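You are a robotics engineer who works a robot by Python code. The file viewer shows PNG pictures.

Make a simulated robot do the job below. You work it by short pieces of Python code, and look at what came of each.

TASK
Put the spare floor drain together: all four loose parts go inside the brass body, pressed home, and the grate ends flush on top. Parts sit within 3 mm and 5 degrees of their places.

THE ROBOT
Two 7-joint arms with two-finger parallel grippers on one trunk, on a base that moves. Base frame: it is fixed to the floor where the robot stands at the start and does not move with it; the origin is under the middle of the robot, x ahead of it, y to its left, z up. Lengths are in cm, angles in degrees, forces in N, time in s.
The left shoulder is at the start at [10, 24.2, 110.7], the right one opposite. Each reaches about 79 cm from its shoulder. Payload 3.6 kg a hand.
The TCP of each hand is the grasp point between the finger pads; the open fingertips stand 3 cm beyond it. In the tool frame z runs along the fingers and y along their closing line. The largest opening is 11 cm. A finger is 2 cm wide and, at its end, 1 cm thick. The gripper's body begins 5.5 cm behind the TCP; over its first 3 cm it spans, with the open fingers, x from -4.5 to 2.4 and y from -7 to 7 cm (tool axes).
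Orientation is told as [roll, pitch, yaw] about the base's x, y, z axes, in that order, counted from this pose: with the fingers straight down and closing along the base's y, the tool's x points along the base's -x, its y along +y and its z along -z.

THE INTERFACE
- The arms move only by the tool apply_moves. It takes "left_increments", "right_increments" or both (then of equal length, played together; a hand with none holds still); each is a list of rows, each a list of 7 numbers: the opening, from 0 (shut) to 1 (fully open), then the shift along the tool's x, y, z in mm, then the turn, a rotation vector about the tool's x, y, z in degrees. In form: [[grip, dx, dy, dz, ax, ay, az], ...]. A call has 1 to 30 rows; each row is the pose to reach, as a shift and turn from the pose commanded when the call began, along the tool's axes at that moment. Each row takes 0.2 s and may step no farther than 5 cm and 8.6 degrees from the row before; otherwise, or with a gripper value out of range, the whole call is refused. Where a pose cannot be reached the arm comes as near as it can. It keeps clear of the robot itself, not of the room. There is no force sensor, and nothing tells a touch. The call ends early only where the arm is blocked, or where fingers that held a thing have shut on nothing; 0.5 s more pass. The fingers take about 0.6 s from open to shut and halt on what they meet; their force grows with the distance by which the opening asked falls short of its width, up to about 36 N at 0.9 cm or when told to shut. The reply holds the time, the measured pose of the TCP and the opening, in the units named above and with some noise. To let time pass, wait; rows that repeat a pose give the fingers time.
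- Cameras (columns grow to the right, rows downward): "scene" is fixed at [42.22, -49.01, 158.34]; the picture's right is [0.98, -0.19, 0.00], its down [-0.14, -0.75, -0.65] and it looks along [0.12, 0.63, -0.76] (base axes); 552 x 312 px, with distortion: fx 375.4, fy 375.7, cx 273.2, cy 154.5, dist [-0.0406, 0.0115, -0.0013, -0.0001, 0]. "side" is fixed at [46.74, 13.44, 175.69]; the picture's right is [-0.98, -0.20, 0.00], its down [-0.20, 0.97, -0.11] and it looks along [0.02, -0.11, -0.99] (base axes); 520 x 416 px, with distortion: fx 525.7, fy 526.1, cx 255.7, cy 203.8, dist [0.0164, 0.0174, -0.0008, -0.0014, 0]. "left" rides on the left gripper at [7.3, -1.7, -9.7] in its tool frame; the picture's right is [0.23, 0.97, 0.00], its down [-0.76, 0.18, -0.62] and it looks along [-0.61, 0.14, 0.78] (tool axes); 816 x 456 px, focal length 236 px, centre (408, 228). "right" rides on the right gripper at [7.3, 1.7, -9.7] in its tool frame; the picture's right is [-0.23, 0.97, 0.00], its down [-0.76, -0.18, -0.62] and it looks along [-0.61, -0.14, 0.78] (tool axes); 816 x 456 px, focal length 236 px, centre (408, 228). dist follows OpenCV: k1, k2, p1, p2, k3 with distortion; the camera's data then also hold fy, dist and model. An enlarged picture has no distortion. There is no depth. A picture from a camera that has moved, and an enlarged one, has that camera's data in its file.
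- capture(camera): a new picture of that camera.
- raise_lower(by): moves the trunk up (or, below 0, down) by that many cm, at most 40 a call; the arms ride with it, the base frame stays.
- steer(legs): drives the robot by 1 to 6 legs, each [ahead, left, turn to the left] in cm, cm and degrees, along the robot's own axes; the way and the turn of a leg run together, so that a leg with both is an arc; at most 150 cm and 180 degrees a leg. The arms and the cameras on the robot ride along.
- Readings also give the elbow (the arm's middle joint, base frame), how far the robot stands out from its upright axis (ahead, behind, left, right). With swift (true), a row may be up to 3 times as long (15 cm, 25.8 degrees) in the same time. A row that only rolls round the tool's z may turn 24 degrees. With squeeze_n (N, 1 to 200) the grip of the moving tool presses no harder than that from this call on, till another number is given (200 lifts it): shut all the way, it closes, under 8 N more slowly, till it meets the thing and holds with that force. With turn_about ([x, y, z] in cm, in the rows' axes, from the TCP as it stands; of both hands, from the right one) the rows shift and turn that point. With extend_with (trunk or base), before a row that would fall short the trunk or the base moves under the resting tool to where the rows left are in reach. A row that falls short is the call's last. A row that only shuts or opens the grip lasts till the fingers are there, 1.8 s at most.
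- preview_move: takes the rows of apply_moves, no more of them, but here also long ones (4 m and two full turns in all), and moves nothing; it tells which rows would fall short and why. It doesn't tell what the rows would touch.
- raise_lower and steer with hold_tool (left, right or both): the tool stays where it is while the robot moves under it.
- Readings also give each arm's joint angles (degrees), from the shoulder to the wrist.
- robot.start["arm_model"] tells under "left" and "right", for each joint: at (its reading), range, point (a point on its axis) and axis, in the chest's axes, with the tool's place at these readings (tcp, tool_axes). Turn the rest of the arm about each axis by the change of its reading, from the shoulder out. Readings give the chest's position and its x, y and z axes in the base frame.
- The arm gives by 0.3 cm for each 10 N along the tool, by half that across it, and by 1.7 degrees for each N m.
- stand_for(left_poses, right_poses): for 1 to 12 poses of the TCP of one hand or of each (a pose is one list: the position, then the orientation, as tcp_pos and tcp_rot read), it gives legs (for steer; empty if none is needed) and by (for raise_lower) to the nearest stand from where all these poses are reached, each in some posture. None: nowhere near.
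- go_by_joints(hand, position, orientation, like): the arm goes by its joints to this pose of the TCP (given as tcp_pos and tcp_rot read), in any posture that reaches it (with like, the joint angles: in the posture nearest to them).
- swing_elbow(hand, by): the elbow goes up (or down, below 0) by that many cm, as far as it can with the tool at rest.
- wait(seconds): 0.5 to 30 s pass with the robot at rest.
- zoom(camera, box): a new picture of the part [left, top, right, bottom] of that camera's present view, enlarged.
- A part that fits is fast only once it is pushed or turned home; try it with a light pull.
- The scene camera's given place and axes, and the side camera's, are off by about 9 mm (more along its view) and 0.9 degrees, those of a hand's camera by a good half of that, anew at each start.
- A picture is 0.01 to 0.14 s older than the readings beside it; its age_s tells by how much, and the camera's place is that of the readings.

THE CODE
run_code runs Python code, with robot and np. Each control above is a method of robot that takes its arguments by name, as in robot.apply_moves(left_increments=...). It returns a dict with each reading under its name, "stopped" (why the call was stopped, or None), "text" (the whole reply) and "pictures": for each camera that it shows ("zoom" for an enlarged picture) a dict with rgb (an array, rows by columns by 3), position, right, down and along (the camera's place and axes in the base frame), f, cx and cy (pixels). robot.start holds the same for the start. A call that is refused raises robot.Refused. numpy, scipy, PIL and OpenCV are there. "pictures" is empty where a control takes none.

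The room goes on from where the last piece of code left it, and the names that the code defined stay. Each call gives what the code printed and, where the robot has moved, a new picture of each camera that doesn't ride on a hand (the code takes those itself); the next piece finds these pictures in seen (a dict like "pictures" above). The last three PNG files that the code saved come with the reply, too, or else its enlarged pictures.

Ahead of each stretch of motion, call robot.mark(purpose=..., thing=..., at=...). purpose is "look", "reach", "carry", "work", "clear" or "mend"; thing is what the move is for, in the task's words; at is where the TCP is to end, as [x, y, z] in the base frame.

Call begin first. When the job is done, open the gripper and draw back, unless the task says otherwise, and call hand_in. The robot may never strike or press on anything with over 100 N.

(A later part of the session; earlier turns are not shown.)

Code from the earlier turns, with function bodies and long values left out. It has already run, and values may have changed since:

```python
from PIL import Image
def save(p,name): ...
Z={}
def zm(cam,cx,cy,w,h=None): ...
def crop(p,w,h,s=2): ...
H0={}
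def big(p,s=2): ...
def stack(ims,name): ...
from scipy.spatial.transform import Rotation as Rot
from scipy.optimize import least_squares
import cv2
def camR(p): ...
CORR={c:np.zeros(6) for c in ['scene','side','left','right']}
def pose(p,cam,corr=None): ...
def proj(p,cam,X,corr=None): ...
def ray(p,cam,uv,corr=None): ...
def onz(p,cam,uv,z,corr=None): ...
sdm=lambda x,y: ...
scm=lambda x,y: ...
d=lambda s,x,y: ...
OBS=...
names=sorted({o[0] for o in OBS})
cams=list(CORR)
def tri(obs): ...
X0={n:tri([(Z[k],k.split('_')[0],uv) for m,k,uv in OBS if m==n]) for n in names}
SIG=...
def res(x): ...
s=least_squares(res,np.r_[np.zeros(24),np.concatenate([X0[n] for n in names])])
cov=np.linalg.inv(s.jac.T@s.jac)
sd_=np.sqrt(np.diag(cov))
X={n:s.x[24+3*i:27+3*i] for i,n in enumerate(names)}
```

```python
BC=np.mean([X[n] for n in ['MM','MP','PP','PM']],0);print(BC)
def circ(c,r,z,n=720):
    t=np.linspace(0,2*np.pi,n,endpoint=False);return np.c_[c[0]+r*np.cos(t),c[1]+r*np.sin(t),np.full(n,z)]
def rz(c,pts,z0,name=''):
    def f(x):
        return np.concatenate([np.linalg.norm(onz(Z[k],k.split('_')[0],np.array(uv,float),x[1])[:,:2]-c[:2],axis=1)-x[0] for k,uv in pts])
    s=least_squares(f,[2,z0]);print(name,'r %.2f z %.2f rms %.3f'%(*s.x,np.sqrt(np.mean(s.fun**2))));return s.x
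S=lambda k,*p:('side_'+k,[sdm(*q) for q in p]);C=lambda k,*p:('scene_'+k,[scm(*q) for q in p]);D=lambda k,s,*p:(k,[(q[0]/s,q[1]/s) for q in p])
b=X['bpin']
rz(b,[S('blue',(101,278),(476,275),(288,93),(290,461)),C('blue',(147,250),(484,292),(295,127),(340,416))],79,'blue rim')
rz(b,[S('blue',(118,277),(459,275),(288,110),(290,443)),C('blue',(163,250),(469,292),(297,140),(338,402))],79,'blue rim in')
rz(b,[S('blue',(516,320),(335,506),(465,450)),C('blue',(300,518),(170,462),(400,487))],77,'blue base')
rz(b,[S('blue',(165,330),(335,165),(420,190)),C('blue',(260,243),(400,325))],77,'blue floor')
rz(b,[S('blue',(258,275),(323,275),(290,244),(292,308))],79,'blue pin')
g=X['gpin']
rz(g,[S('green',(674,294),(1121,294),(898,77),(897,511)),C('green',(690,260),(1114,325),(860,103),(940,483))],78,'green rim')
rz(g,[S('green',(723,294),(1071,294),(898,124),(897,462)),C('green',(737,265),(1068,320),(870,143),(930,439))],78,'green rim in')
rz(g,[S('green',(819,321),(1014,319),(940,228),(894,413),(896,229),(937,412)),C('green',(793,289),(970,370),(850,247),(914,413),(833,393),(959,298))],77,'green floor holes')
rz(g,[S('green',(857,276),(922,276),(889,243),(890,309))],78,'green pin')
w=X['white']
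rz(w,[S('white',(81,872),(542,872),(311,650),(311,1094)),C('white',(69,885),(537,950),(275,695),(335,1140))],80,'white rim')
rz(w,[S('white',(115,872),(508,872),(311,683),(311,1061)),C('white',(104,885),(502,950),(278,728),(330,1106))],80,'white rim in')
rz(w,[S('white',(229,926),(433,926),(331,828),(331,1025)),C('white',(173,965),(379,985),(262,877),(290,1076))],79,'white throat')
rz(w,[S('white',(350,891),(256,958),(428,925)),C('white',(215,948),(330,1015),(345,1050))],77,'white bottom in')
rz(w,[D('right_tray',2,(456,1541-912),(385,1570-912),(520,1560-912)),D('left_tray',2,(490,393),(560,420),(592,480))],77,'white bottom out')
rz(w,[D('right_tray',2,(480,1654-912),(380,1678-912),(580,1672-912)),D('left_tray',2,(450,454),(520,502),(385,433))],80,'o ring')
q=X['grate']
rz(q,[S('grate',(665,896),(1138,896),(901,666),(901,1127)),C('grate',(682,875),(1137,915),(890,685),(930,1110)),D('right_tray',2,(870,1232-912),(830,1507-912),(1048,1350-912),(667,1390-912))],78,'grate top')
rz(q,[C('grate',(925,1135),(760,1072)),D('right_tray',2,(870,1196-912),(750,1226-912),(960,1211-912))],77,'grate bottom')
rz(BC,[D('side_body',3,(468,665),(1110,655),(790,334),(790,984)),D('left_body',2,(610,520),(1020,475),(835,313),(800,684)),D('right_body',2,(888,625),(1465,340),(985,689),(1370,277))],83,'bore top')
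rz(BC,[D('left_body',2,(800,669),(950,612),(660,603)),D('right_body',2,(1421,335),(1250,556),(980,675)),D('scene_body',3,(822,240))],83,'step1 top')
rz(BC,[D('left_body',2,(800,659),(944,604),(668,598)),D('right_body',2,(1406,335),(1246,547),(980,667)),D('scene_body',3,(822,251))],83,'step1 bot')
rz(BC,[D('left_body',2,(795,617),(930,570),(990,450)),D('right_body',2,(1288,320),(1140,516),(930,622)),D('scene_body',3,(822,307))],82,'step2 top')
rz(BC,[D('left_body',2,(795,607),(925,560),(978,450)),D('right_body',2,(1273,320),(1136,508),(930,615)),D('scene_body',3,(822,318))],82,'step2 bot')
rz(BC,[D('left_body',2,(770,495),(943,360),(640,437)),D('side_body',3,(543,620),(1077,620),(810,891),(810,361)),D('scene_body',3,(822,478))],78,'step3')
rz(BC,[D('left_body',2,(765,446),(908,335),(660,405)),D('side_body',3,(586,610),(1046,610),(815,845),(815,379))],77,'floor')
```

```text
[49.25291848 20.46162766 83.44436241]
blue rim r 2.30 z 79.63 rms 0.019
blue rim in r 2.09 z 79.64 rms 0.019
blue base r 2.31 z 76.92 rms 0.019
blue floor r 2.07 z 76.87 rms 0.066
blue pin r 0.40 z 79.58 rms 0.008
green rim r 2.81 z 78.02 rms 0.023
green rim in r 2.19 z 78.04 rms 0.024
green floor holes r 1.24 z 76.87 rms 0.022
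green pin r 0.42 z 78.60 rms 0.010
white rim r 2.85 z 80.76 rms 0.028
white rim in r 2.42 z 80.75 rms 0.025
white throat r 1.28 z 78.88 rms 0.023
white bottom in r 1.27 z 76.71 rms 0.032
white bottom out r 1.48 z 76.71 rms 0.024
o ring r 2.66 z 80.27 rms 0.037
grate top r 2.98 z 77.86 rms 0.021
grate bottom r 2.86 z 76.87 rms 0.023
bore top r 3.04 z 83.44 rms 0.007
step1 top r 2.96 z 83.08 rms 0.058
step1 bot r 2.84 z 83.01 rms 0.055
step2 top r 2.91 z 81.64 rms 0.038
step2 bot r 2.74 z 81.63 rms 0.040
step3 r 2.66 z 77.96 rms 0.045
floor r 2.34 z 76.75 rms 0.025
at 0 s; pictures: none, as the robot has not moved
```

```python
Z['side_all']=robot.zoom(camera='side',box=[0,0,520,416])['pictures']['zoom']
Z['scene_all']=robot.zoom(camera='scene',box=[0,0,552,312])['pictures']['zoom']
print('table',onz(Z['side_all'],'side',[(254,0),(300,353),(95,380),(60,0)],76.4).round(1))
print('tray',onz(Z['side_tray'],'side',[(336,17),(455,257),(168,393),(52,151)],78).round(1))
print('rail end',tri([(Z['side_all'],'side',(54,278)),(Z['scene_all'],'scene',(344,54))]))
P=[[70.8,-5.2,81.5],[75.5,-12.7,80.5],[66.6,-19.8,83],[61.7,-12.8,80],[49.3,20.5,81.5],[49.3,20.5,95],[75.5,-12.7,92]]
for h in ['left','right']:
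    for yaw in [-40,-20,0,20,40]:
        r=robot.stand_for(**{h+'_poses':[p+[0,0,yaw] for p in P]})
        print(h,yaw,r['text'])
Z['scene_lh']=zm('scene',200,65,160)
Z['side_rh']=zm('side',385,65,130)
big(Z['scene_lh'],3).save('a.png');big(Z['side_rh'],2).save('b.png')
Z['left_f']=zm('left',390,250,480)
big(Z['left_f'],2).save('c.png')
```

```text
table [[ 57.4 -38.1  76.4]
 [ 35.7  26.9  76.4]
 [ 71.2  38.9  76.4]
 [ 95.  -30.4  76.4]]
tray [[ 65.9 -26.9  78. ]
 [ 54.4 -11.8  78. ]
 [ 71.4   1.2  78. ]
 [ 83.  -13.6  78. ]]
rail end [ 71.92815739  19.69505279 107.85842939]
left -40 legs: [[22.5, -22.5, 0.0]]
by: 0.0
left -20 legs: [[22.5, -22.5, 0.0]]
by: 0.0
left 0 legs: [[22.5, -22.5, 0.0]]
by: 0.0
left 20 legs: [[22.5, -22.5, 0.0]]
by: 0.0
left 40 legs: [[22.5, -22.5, 0.0]]
by: 0.0
right -40 legs: [[7.5, 0.0, 0.0], [0.0, 0.0, 30.0]]
by: 0.0
right -20 legs: [[7.5, 0.0, 0.0], [0.0, 0.0, 30.0]]
by: 0.0
right 0 legs: [[7.5, 0.0, 0.0], [0.0, 0.0, 30.0]]
by: 0.0
right 20 legs: [[7.5, 0.0, 0.0], [0.0, 0.0, 30.0]]
by: 0.0
right 40 legs: [[7.5, 0.0, 0.0], [0.0, 0.0, 30.0]]
by: 0.0
at 0 s; pictures: scene, side, a.png, b.png, c.png
```

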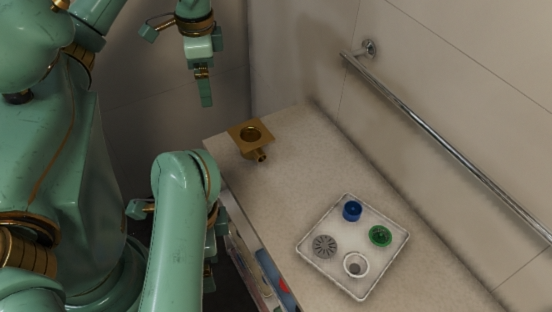

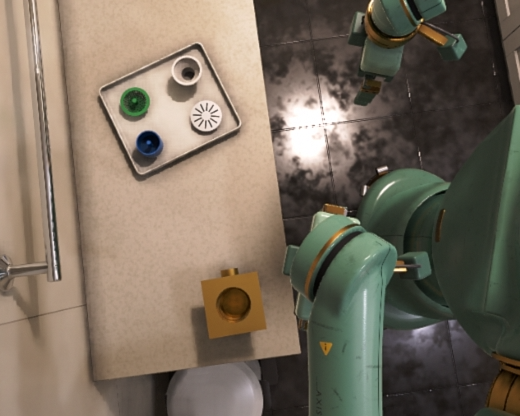

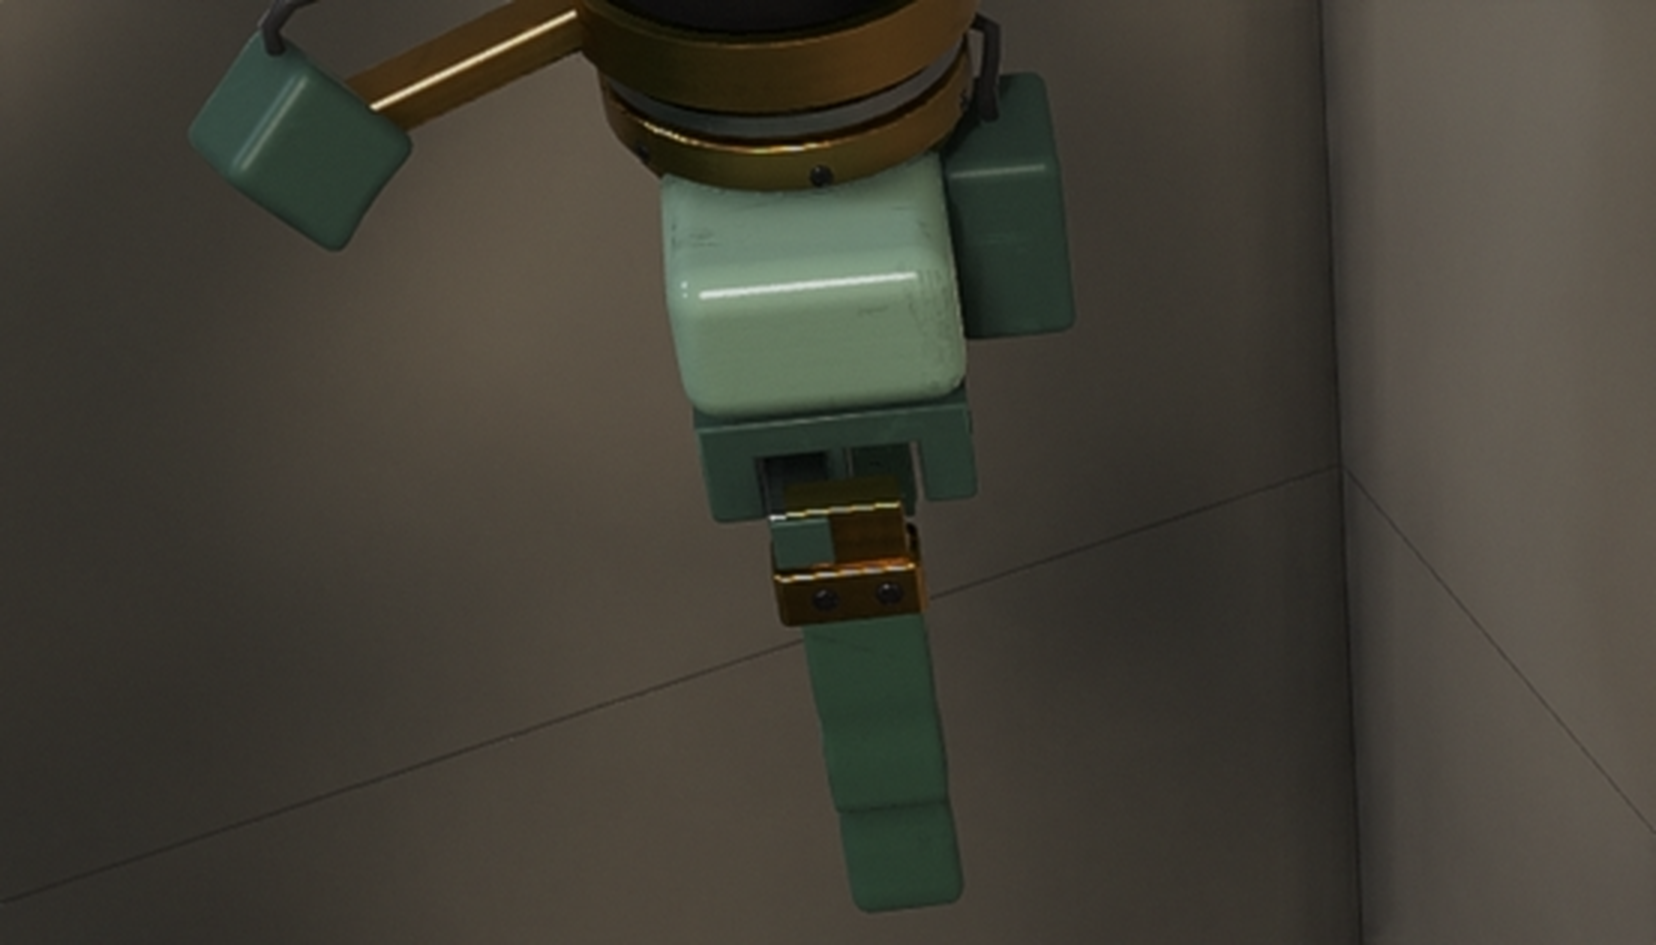

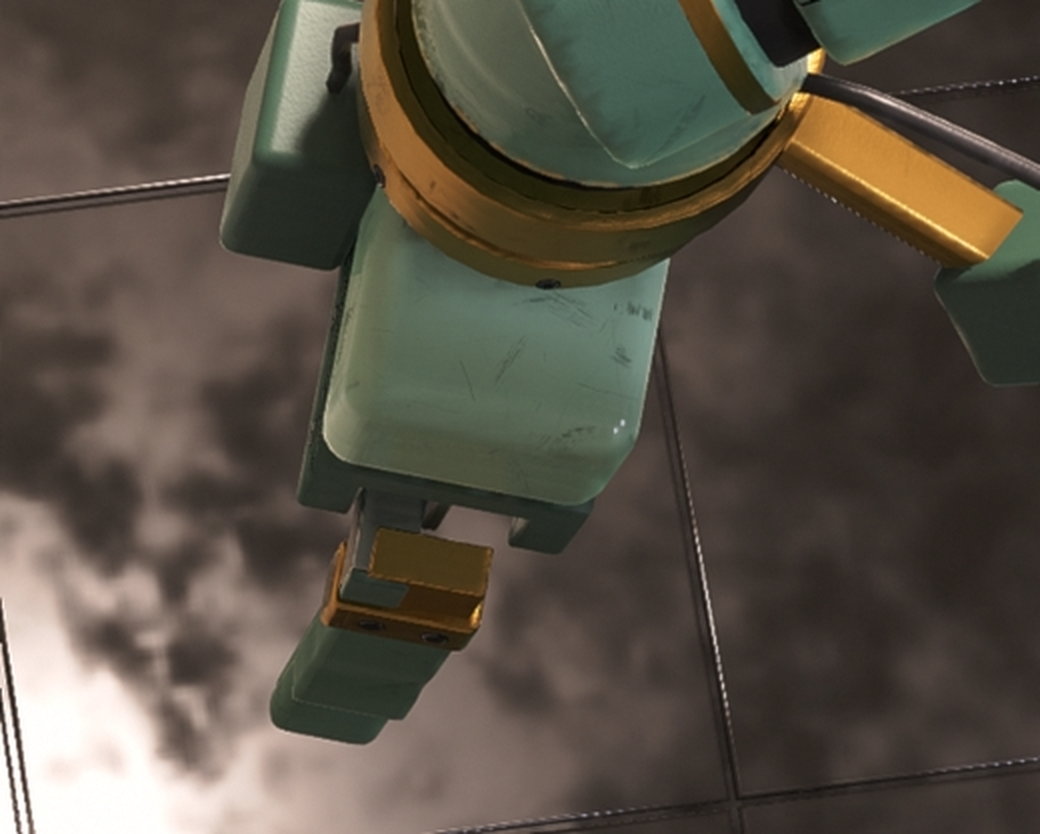

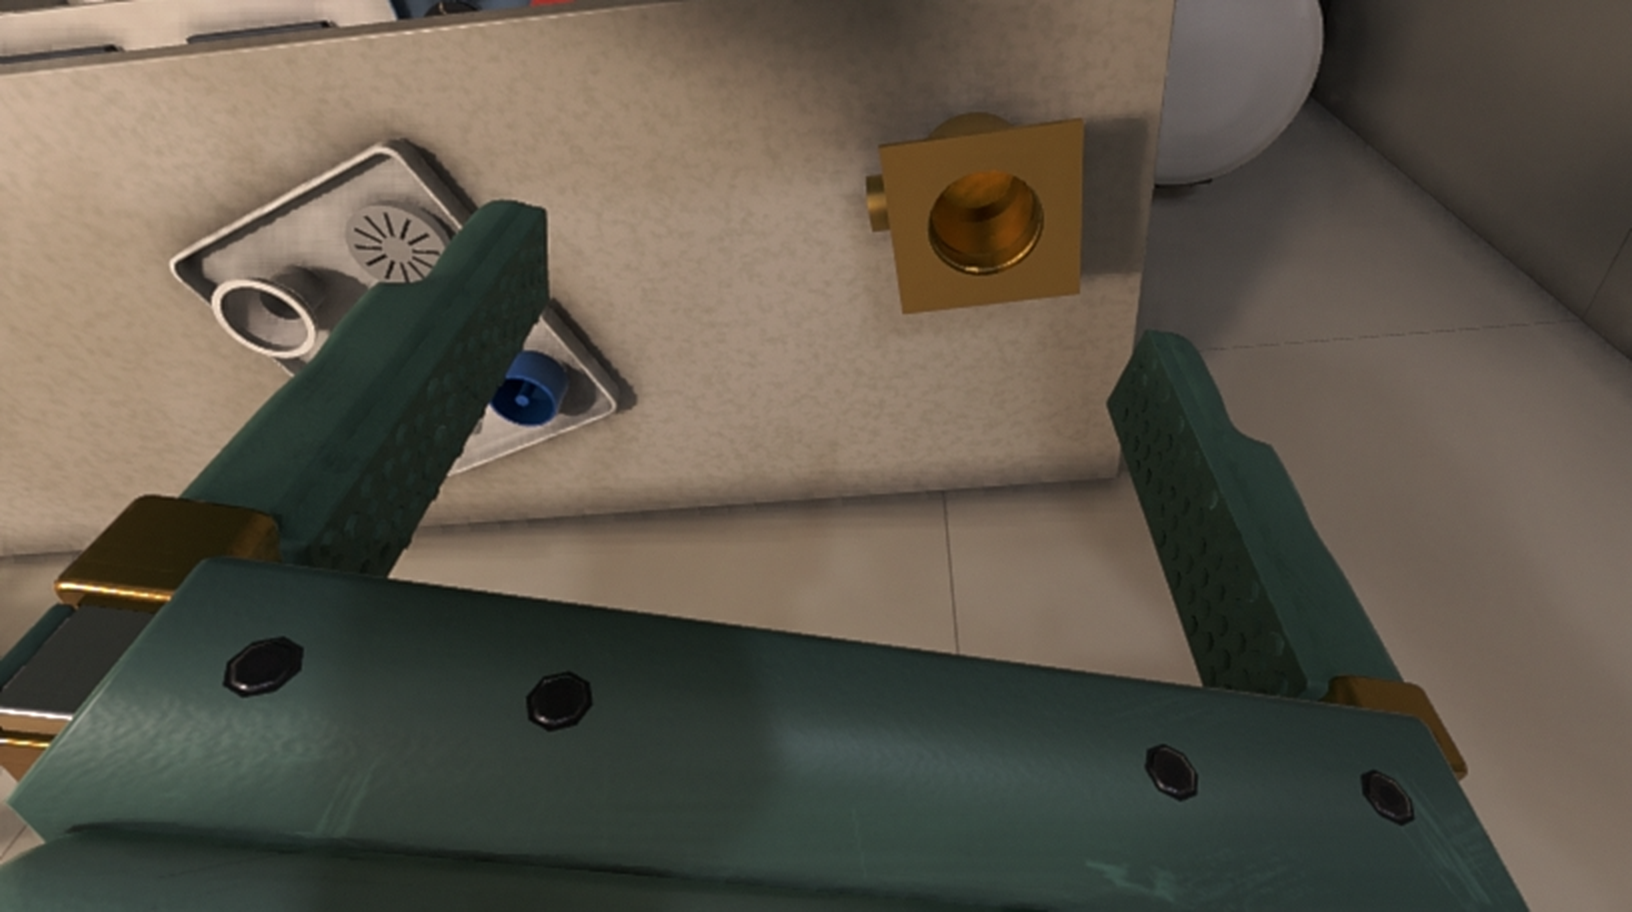

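```python
Z['right_f1']=zm('right',280,255,200)
Z['right_f2']=zm('right',535,210,200)
big(Z['right_f1'],2).point(lambda v:int(255*(v/255)**.6)).save('a.png');big(Z['right_f2'],2).point(lambda v:int(255*(v/255)**.6)).save('b.png')
print('left wall',onz(H0['left'],'left',[(570,0),(537,145)],0).round(1))
print('right wall',onz(H0['right'],'right',[(0,52),(262,240)],0).round(1))
for k in ['right_f1','right_f2']: print({a:b for a,b in Z[k].items() if a!='rgb'})
# finger profile from left camera, plane tool x=+1 (base x = tcp-1)
o,dd=ray(Z['left_f'],'left',np.array([(546,210),(487,203),(432,278),(378,283),(300,372),(180,497),(1145,331),(1187,337),(1232,428),(1273,446),(1405,680)])/2)
print((o+dd*((38.33-o[0])/dd[:,0])[:,None]-[39.33,12.28,111.58]).round(2))
print('rail',onz(Z['side_all'],'side',[(54,278),(34,0)],107.9),onz(Z['scene_all'],'scene',[(344,54),(552,236)],107.9))
```

```text
left wall [[ 6.1 66.3  0. ]
 [57.2 84.5  0. ]]
right wall [[  -1.9 -166.1    0. ]
 [ 103.5 -128.3    0. ]]
{'position': array([ 28.66, -18.22, 110.62]), 'right': array([ 2.267e-01,  9.740e-01, -3.000e-04]), 'down': array([ 0.7621, -0.1771,  0.6227]), 'along': array([ 0.6065, -0.1414, -0.7825]), 'f': 961.1, 'cx': 930.1, 'cy': 117.9, 'age_s': 0.027}
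{'position': array([ 28.66, -18.22, 110.62]), 'right': array([ 2.267e-01,  9.740e-01, -3.000e-04]), 'down': array([ 0.7621, -0.1771,  0.6227]), 'along': array([ 0.6065, -0.1414, -0.7825]), 'f': 961.1, 'cx': -110.0, 'cy': 301.4, 'age_s': 0.027}
[[-1.   -5.74 -2.18]
 [-1.   -6.61 -2.02]
 [-1.   -6.51  0.24]
 [-1.   -7.06  0.58]
 [-1.   -7.02  2.51]
 [-1.   -7.05  4.48]
 [-1.    4.82 -2.18]
 [-1.    5.68 -2.26]
 [-1.    5.63  0.26]
 [-1.    6.24  0.53]
 [-1.    6.25  4.57]]
rail [[ 71.4681711   19.74974444 107.9       ]
 [ 83.13375616 -15.694582   107.9       ]] [[ 72.37972     19.75335556 107.9       ]
 [ 89.4935874  -31.38467603 107.9       ]]
at 0 s; pictures: a.png, b.png
```

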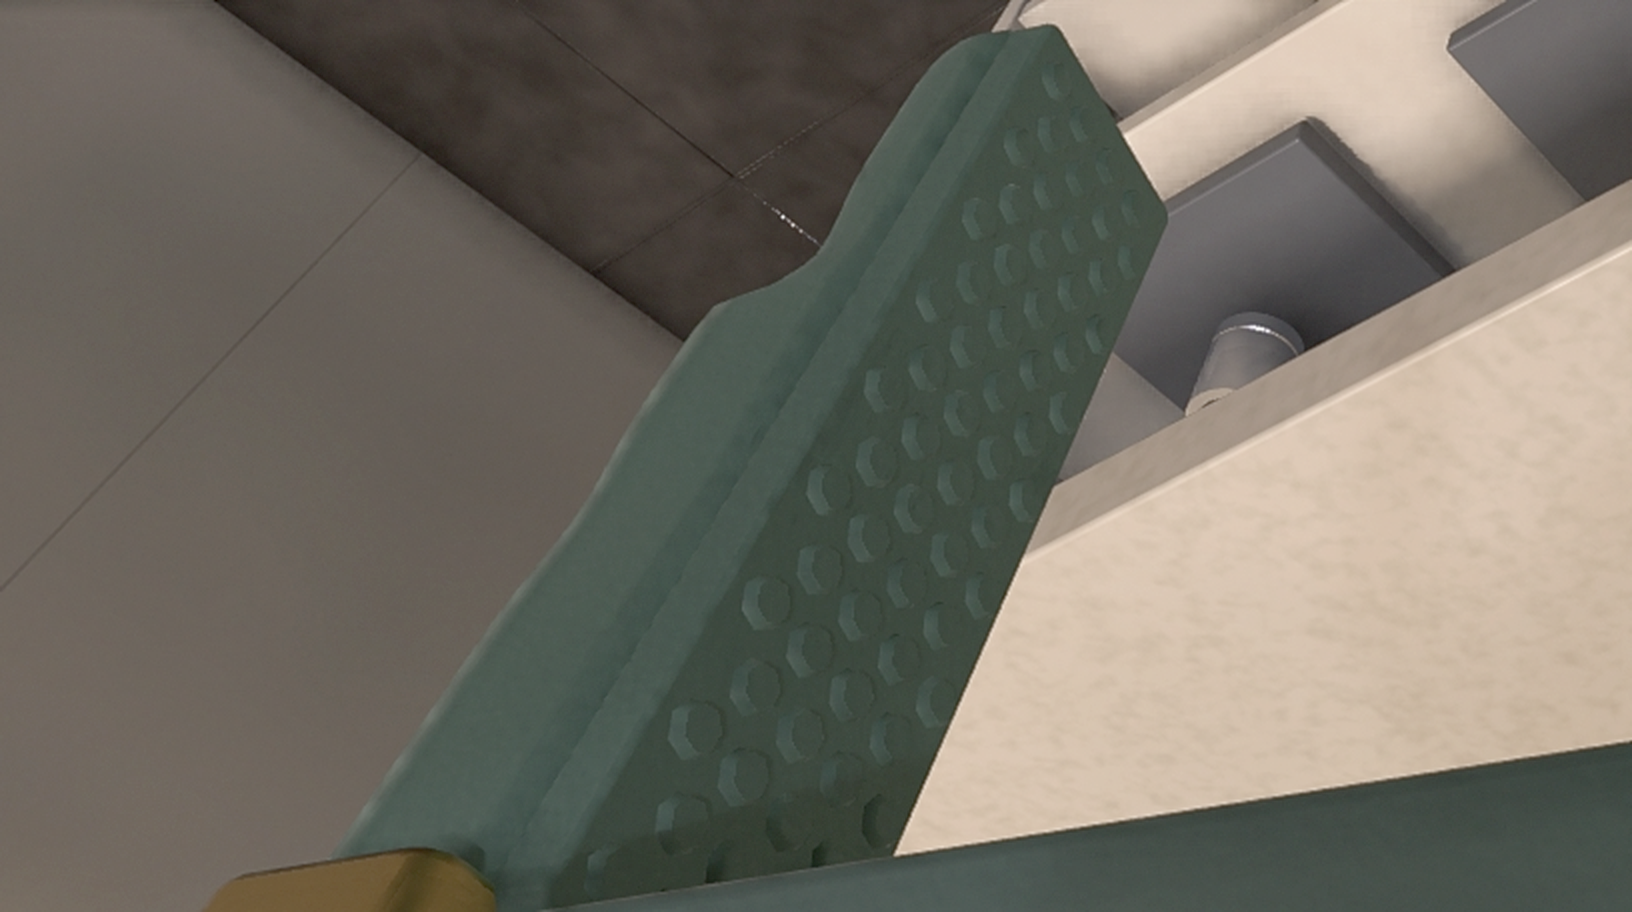

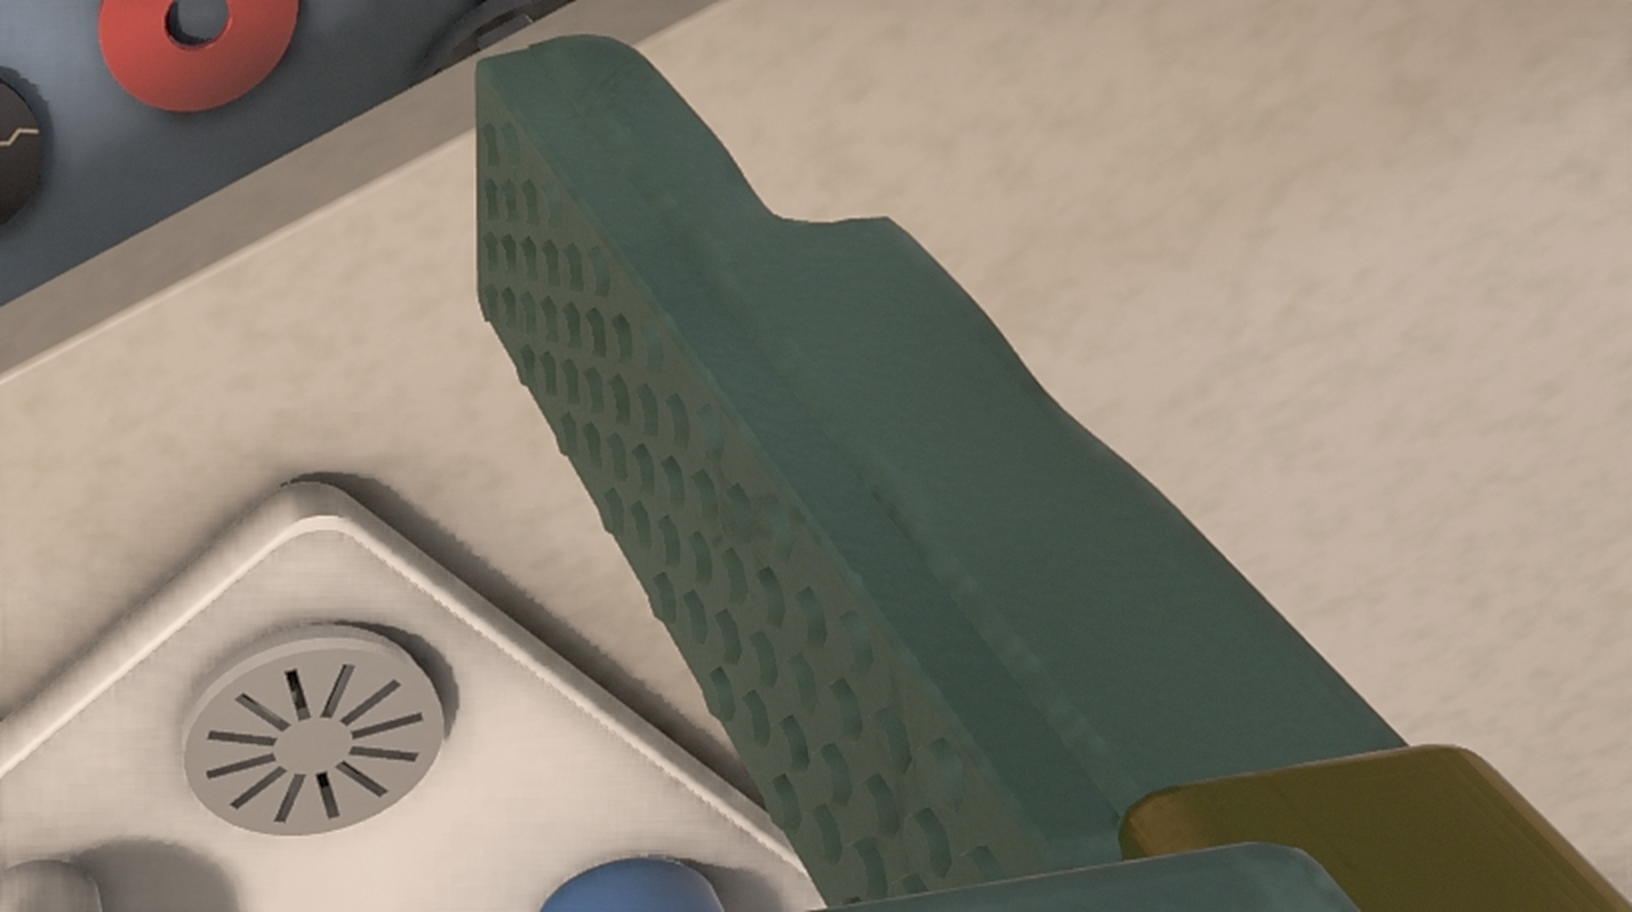

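```python
for i in range(4):
    r=robot.capture(camera='right');p=r['pictures']['right']
    print([k for k in r.keys()] if i==0 else '',p['position'],p['along'],r.get('right_tcp_pos'),r.get('right_tcp_rot'))
Z['left_f1']=zm('left',281,226,200)
Z['left_f2']=zm('left',520,265,200)
big(Z['left_f1'],2).point(lambda v:int(255*(v/255)**.6)).save('a.png');big(Z['left_f2'],2).point(lambda v:int(255*(v/255)**.6)).save('b.png')
```

```text
['stopped', 'text', 'taken', 'pictures'] [ 28.66 -18.22 110.62] [ 0.6065 -0.1414 -0.7825] None None
 [ 28.66 -18.22 110.62] [ 0.6065 -0.1414 -0.7825] None None
 [ 28.66 -18.22 110.62] [ 0.6065 -0.1414 -0.7825] None None
 [ 28.66 -18.22 110.62] [ 0.6065 -0.1414 -0.7825] None None
at 0 s; pictures: a.png, b.png
```

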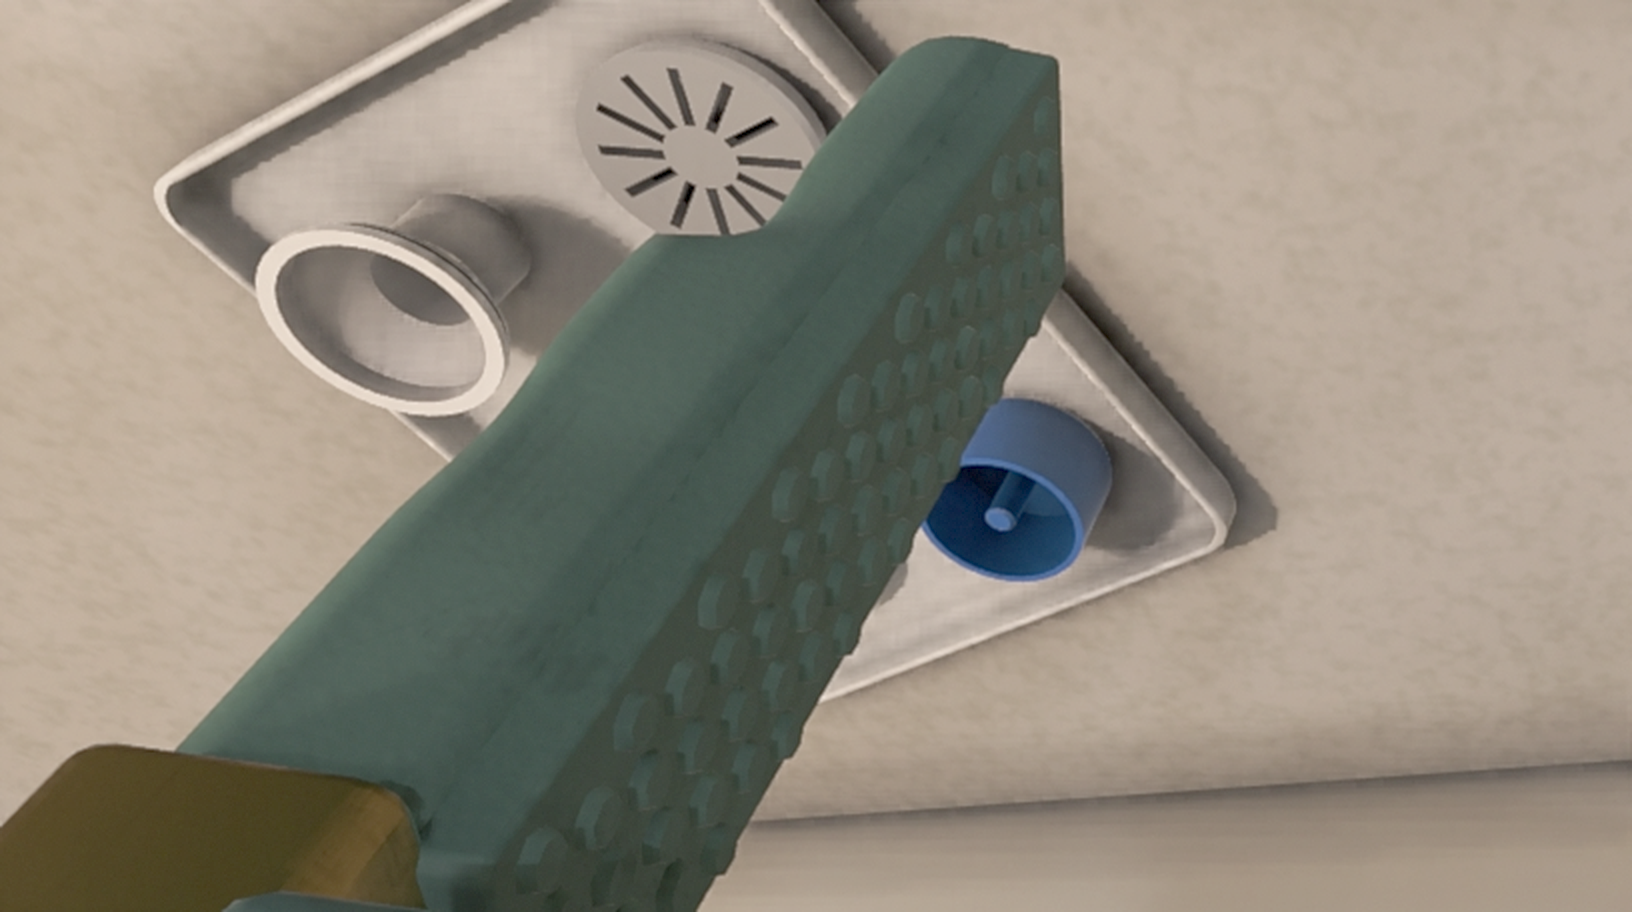

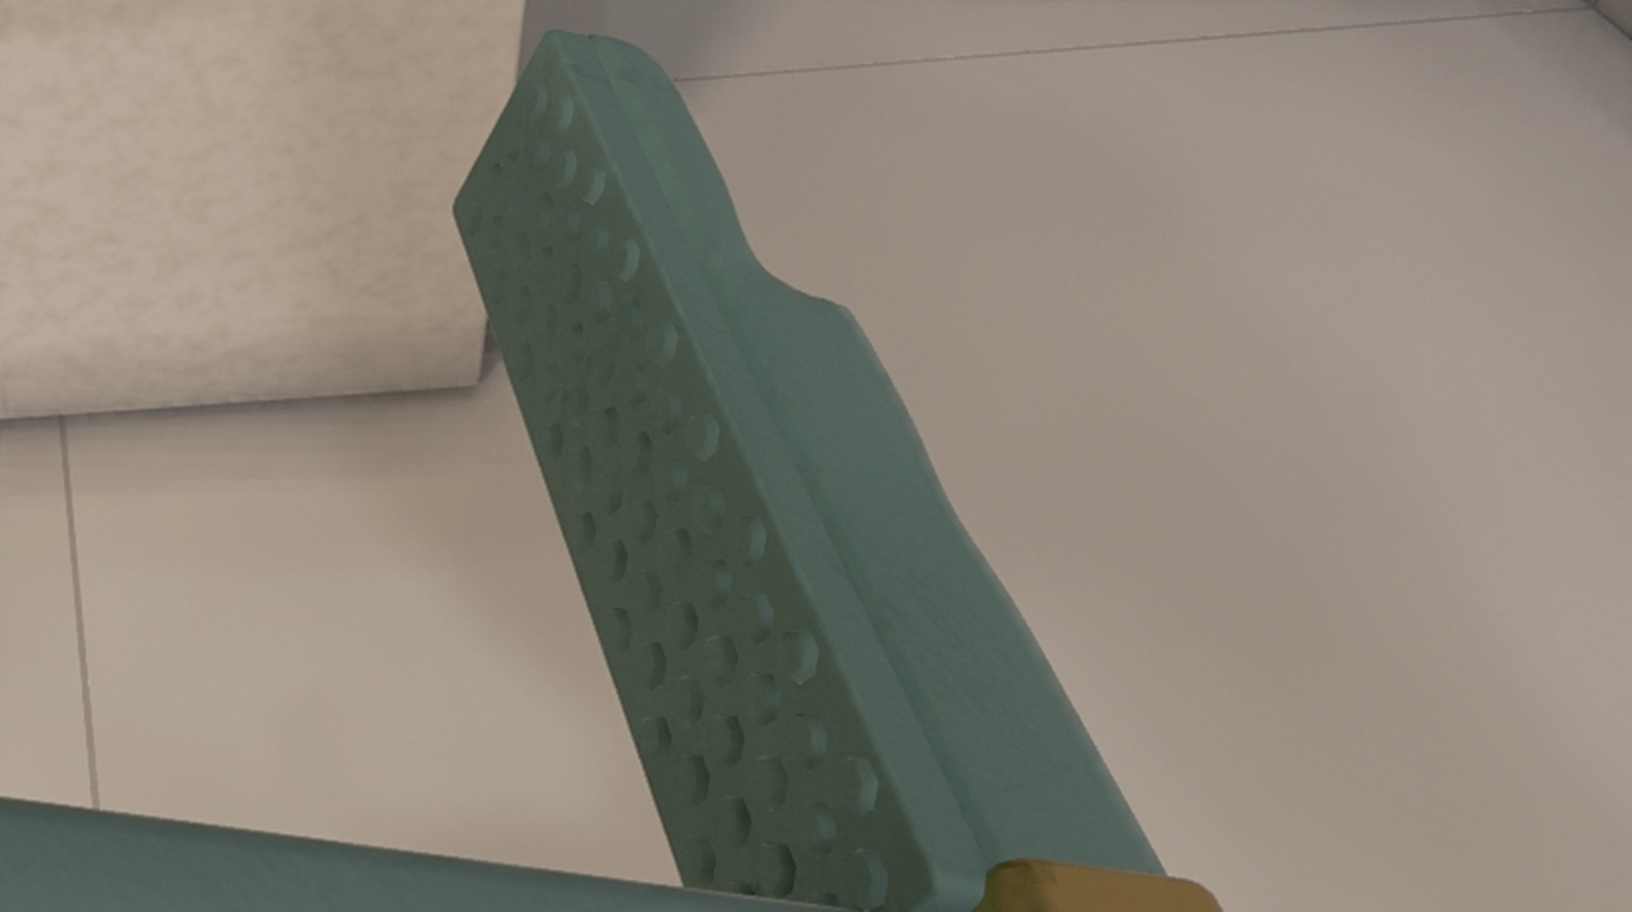

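```python
R0=np.diag([-1.,1,-1])
def toolR(rot): return Rot.from_euler('xyz',rot,degrees=True).as_matrix()@R0
st=robot.start
MOUNT={}
for h in ['left','right']:
    Rt=toolR(st[h+'_tcp_rot']);print(h,(Rt.T@(H0[h]['position']-np.array(st[h+'_tcp_pos']))).round(3),(Rt.T@camR(H0[h])).T.round(4))
for h,sg in [('left',-1),('right',1)]:
    az=np.radians(13.15)*sg;ti=np.radians(38.52)
    al=np.array([-np.sin(ti)*np.cos(az),-np.sin(ti)*np.sin(az),np.cos(ti)]);ri=np.array([-np.sin(az),np.cos(az),0])
    MOUNT[h]=dict(position=np.array([7.5*np.cos(az),7.5*np.sin(az),-9.7]),right=ri,along=al,down=np.cross(al,ri))
def intool(p,h): return dict(p,**MOUNT[h])
FOBS=[('right_f1',-1,'tip',[(1064,38),(1162,200)]),('right_f1',-1,'front',[(1045,52),(552,898)]),('right_f1',-1,'back',[(1165,226),(893,855)]),
('right_f2',1,'tip',[(476,78),(477,290)]),('right_f2',1,'front',[(492,88),(1045,865)]),('right_f2',1,'back',[(503,341),(828,903)]),
('left_f1',-1,'tip',[(1058,72),(1065,275)]),('left_f1',-1,'front',[(1040,85),(492,862)]),('left_f1',-1,'back',[(1052,305),(698,908)]),
('left_f2',1,'tip',[(540,42),(457,197)]),('left_f2',1,'front',[(562,55),(930,878)]),('left_f2',1,'back',[(456,221),(682,884)])]
def fres(corr,w,yy,zt,show=False):
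    r=[]
    for k,sg,kind,uv in FOBS:
        h=k.split('_')[0];o,dd=ray(intool(Z[k],h),h,np.array(uv)/2,corr)
        P=o+dd*((sg*yy-o[1])/dd[:,1])[:,None]
        if show:print(k,kind,P.round(2).tolist())
        r.append({'tip':P[:,2]-zt,'front':P[:,0]-w,'back':P[:,0]+w}[kind]/.03)
    return np.concatenate(r)
def res2(x):
    corr={c:x[6*i:6*i+6] for i,c in enumerate(cams)}
    return np.r_[res(x[:-3]),fres(corr,*x[-3:]),(x[-3]-1)/.1,(x[-2]-5.53)/.03,(x[-1]-3)/.05]
s2=least_squares(res2,np.r_[s.x,1,5.53,3]);print(s2.cost,s2.x[-3:])
sd_=np.sqrt(np.diag(np.linalg.inv(s2.jac.T@s2.jac)))
for i,c in enumerate(cams):CORR[c]=s2.x[6*i:6*i+6];print(c,CORR[c].round(2),sd_[6*i:6*i+6].round(2))
X={n:s2.x[24+3*i:27+3*i] for i,n in enumerate(names)}
for i,n in enumerate(names):print(n,X[n].round(2),sd_[24+3*i:27+3*i].round(2))
print([np.linalg.norm(X[a]-X[b]).round(2) for a,b in [('MM','MP'),('MP','PP'),('PP','PM'),('PM','MM')]])
fres(CORR,*s2.x[-3:],show=True);
```

```text
left [ 7.35  -1.626 -9.656] [[ 0.2302  0.9732  0.002 ]
 [-0.7621  0.1815 -0.6216]
 [-0.6052  0.1415  0.7834]]
right [ 7.377  1.71  -9.767] [[-0.2284  0.9736  0.002 ]
 [-0.7618 -0.1774 -0.623 ]
 [-0.6062 -0.1438  0.7822]]
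22.914689012674014 [0.94658801 5.53089507 2.98691605]
scene [-0.05  0.03 -1.   -0.38  0.08 -0.25] [0.32 0.31 0.18 0.18 0.18 0.11]
side [-0.12  0.41  0.1   0.37  0.1   0.29] [0.38 0.3  0.15 0.18 0.24 0.12]
left [ 0.55 -0.84 -0.47 -0.21 -0.25  0.16] [0.03 0.04 0.09 0.1  0.1  0.07]
right [ 0.41 -0.18  0.25 -0.2   0.14  0.5 ] [0.02 0.04 0.08 0.11 0.07 0.05]
MM [46.28 14.49 83.02] [0.08 0.05 0.12]
MP [42.73 23.81 83.02] [0.08 0.06 0.13]
PM [55.62 18.04 83.02] [0.1  0.06 0.13]
PP [52.05 27.37 83.02] [0.1  0.07 0.13]
bpin [70.89 -4.94 79.16] [0.14 0.07 0.15]
gpin [ 75.56 -12.56  78.21] [0.16 0.07 0.17]
grate [ 61.68 -12.58  77.32] [0.13 0.05 0.15]
white [ 66.61 -19.68  80.25] [0.15 0.08 0.18]
[np.float64(9.97), np.float64(9.97), np.float64(9.99), np.float64(9.99)]
right_f1 tip [[0.85, -5.53, 2.97], [-0.77, -5.53, 2.99]]
right_f1 front [[0.93, -5.53, 2.65], [0.92, -5.53, -4.37]]
right_f1 back [[-0.92, -5.53, 2.84], [-0.96, -5.53, -2.94]]
right_f2 tip [[0.84, 5.53, 2.98], [-0.86, 5.53, 3.02]]
right_f2 front [[0.94, 5.53, 2.61], [0.94, 5.53, -4.4]]
right_f2 back [[-0.92, 5.53, 2.39], [-0.92, 5.53, -2.95]]
left_f1 tip [[0.87, -5.53, 2.98], [-0.9, -5.53, 2.99]]
left_f1 front [[0.97, -5.53, 2.6], [0.96, -5.53, -4.31]]
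left_f1 back [[-0.97, -5.53, 2.67], [-0.96, -5.53, -3.07]]
left_f2 tip [[0.82, 5.53, 2.98], [-0.84, 5.53, 2.99]]
left_f2 front [[0.98, 5.53, 2.59], [0.94, 5.53, -4.34]]
left_f2 back [[-0.96, 5.53, 2.81], [-0.97, 5.53, -3.28]]
at 0 s; pictures: none, as the robot has not moved
```

```python
robot.mark(purpose='reach',thing='blue trap cup',at=[70.9,-4.9,85.0])
r=robot.steer(legs=[[7.5,-2,32]])
print(r['text']);print(r['pictures'].keys())
LAST=r
```

```text
clock: 1.8
left_tcp_pos: [35.27, 30.74, 111.56]
left_tcp_rot: [0.1, 0.1, 30.6]
left_grip_width: 10.99
left_joint angles: [141.9, 35.5, -95.5, 114.7, 163.3, -113.4, 115.8]
left_elbow: [14.38, 50.41, 127.12]
right_tcp_pos: [48.76, 1.27, 100.75]
right_tcp_rot: [-0.1, 0.1, 30.8]
right_grip_width: 11.0
right_joint angles: [122.4, 54.6, -90.1, 136.3, 146.6, -113.5, 119.4]
right_elbow: [56.95, -26.4, 117.54]
trunk travel left (down, up): [-22.4, 53.9]
robot x, y, heading: [7.63, 0.05, 30.9]
stands out: [45.1, 32.0, 46.2, 54.1]
chest position: [14.73, 4.01, 111.05]
chest axes: [[0.8386, 0.4966, -0.2241], [-0.5095, 0.8605, 0.0], [0.1929, 0.1142, 0.9746]]
dict_keys([])
at 2 s; pictures: scene, side
```

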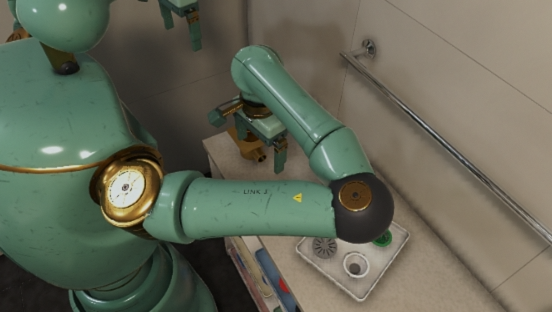

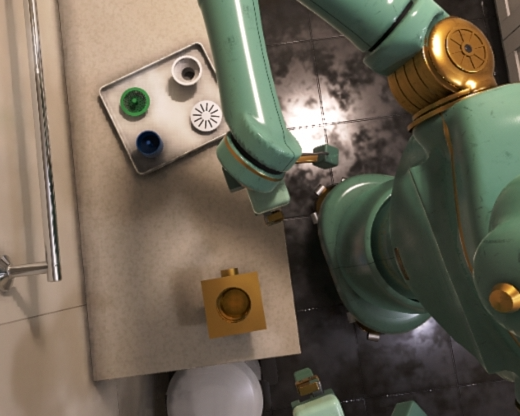

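```python
def look(cam,P,half,key=None):
    """zoom on world point P; half = half height of the field in cm"""
    p=Z[cam+'_all'] if cam in('scene','side') else robot.capture(camera=cam)['pictures'][cam]
    pts=np.array(P)+half*np.array([[1,0,0],[-1,0,0],[0,1,0],[0,-1,0],[.7,.7,0],[-.7,.7,0],[.7,-.7,0],[-.7,-.7,0],[0,0,.7],[0,0,-.7]])
    uv=proj(p,cam,pts);c=(uv.max(0)+uv.min(0))/2;e=uv.max(0)-uv.min(0);H,W=p['rgb'].shape[:2]
    w=min(W,max(e[0],e[1]*W/H,W/6));h=w*H/W
    c=np.clip(c,[w/2,h/2],[W-w/2,H-h/2-3])
    z=zm(cam,c[0],c[1],w)
    if key:Z[cam+'_'+key]=z
    return z
def gam(im,g=.65):return im.point(lambda v:int(255*(v/255)**g))
def over(p,cam,circles=(),pts=(),s=2,g=.7):
    a=np.array(gam(big(p,s),g))
    for c,r_,z in circles:
        for u in proj(p,cam,circ(c,r_,z,48))*s: cv2.circle(a,(int(round(u[0]-.5)),int(round(u[1]-.5))),1,(255,0,255),-1)
    for P in pts:
        u=proj(p,cam,P)[0]*s;cv2.drawMarker(a,(int(u[0]),int(u[1])),(0,255,255),cv2.MARKER_CROSS,14,1)
    return Image.fromarray(a)
CN=['MM','MP','PP','PM'];BC=np.mean([X[n] for n in CN],0);print(BC)
for cam,f in [('left','a.png'),('right','b.png')]:
    p=look(cam,BC,7.5,'body1');over(p,cam,[(BC,3.06,BC[2])],[X[n] for n in CN]).save(f)
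CMD=dict(p=np.array(LAST['right_tcp_pos']),R=toolR(LAST['right_tcp_rot']),g=1.0)
def toolfrompic(p,h='right'):
    Rt=camR(p)@camR(MOUNT[h]).T;return np.array(p['position'])-Rt@MOUNT[h]['position'],Rt
def rpy(R):return Rot.from_matrix(R@R0).as_euler('xyz',degrees=True)
tp,tR=toolfrompic(Z['right_body1']);print(tp,rpy(tR))
def mkrows(poses):
    rows=[]
    for p,R,g in poses:
        rows.append([float(np.clip(g,0,1))]+(CMD['R'].T@(p-CMD['p'])*10).tolist()+np.degrees(Rot.from_matrix(CMD['R'].T@R).as_rotvec()).tolist())
    return rows
def path(way,yaw=None,g=None,step=3.5,rnd=3.0,gspan=(0,.8),rot=None,nmin=2):
    W=[CMD['p']]+[np.array(w,float) for w in way];pts=[W[0]]
    for i in range(1,len(W)-1):
        a,b,c=W[i-1],W[i],W[i+1];la,lc=np.linalg.norm(a-b),np.linalg.norm(c-b)
        A=b+(a-b)*min(rnd/la,.5 if i>1 else .7);Cc=b+(c-b)*min(rnd/lc,.5 if i<len(W)-2 else .7)
        pts+=[(1-t)**2*A+2*t*(1-t)*b+t*t*Cc for t in np.linspace(0,1,12)]
    pts=np.array(pts+[W[-1]]);sl=np.r_[0,np.cumsum(np.linalg.norm(np.diff(pts,axis=0),axis=1))]
    R1=toolR(rot) if rot is not None else CMD['R'] if yaw is None else toolR([0,0,yaw]);rv=Rot.from_matrix(CMD['R'].T@R1).as_rotvec()
    n=int(min(30,max(nmin,np.ceil(1.5*sl[-1]/step),np.ceil(1.5*np.degrees(np.linalg.norm(rv))/8))))
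    g1=CMD['g'] if g is None else g;out=[]
    for i in range(1,n+1):
        t=i/n;u=t*t*(3-2*t)
        out.append((np.array([np.interp(u*sl[-1],sl,pts[:,k]) for k in range(3)]),CMD['R']@Rot.from_rotvec(rv*u).as_matrix(),CMD['g']+(g1-CMD['g'])*np.clip((t-gspan[0])/(gspan[1]-gspan[0]),0,1)))
    return out
LOG=[]
def run(poses,**kw):
    global LAST
    r=robot.apply_moves(right_increments=mkrows(poses),**kw);LAST=r
    CMD['p'],CMD['R'],CMD['g']=poses[-1]
    e=np.array(r['right_tcp_pos'])-CMD['p'];er=np.array(r['right_tcp_rot'])-rpy(CMD['R'])
    LOG.append((CMD['p'].copy(),e,er))
    print('stopped',r['stopped'],'t',r['clock'],'pos',r['right_tcp_pos'],'rot',r['right_tcp_rot'],'err',e.round(2),er.round(2),'w',r['right_grip_width'],'elbow',r['right_elbow'],'q',r['right_joint angles'],'chest',r['chest position'])
    if r['stopped']:print(r['text'])
    return r
print(robot.preview_move(right_increments=mkrows([(np.array(p),toolR([0,0,y]),.13) for p,y in [([70.9,-4.9,85],30),([70.9,-4.9,81],30),([70.9,-4.9,86],30),([49.2,20.9,90],45),([49.2,20.9,81],45),([49.2,20.9,90],45),([75.5,-12.6,85],20),([75.5,-12.6,80],20)]]))['text'])
```

```text
[49.16926471 20.9290615  83.01942343]
[ 48.92924418   1.23238774 100.77697319] [-2.66713771e-02  1.08573427e-01  3.06528501e+01]
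every row is in reach
at 2 s; pictures: scene, side, a.png, b.png
```

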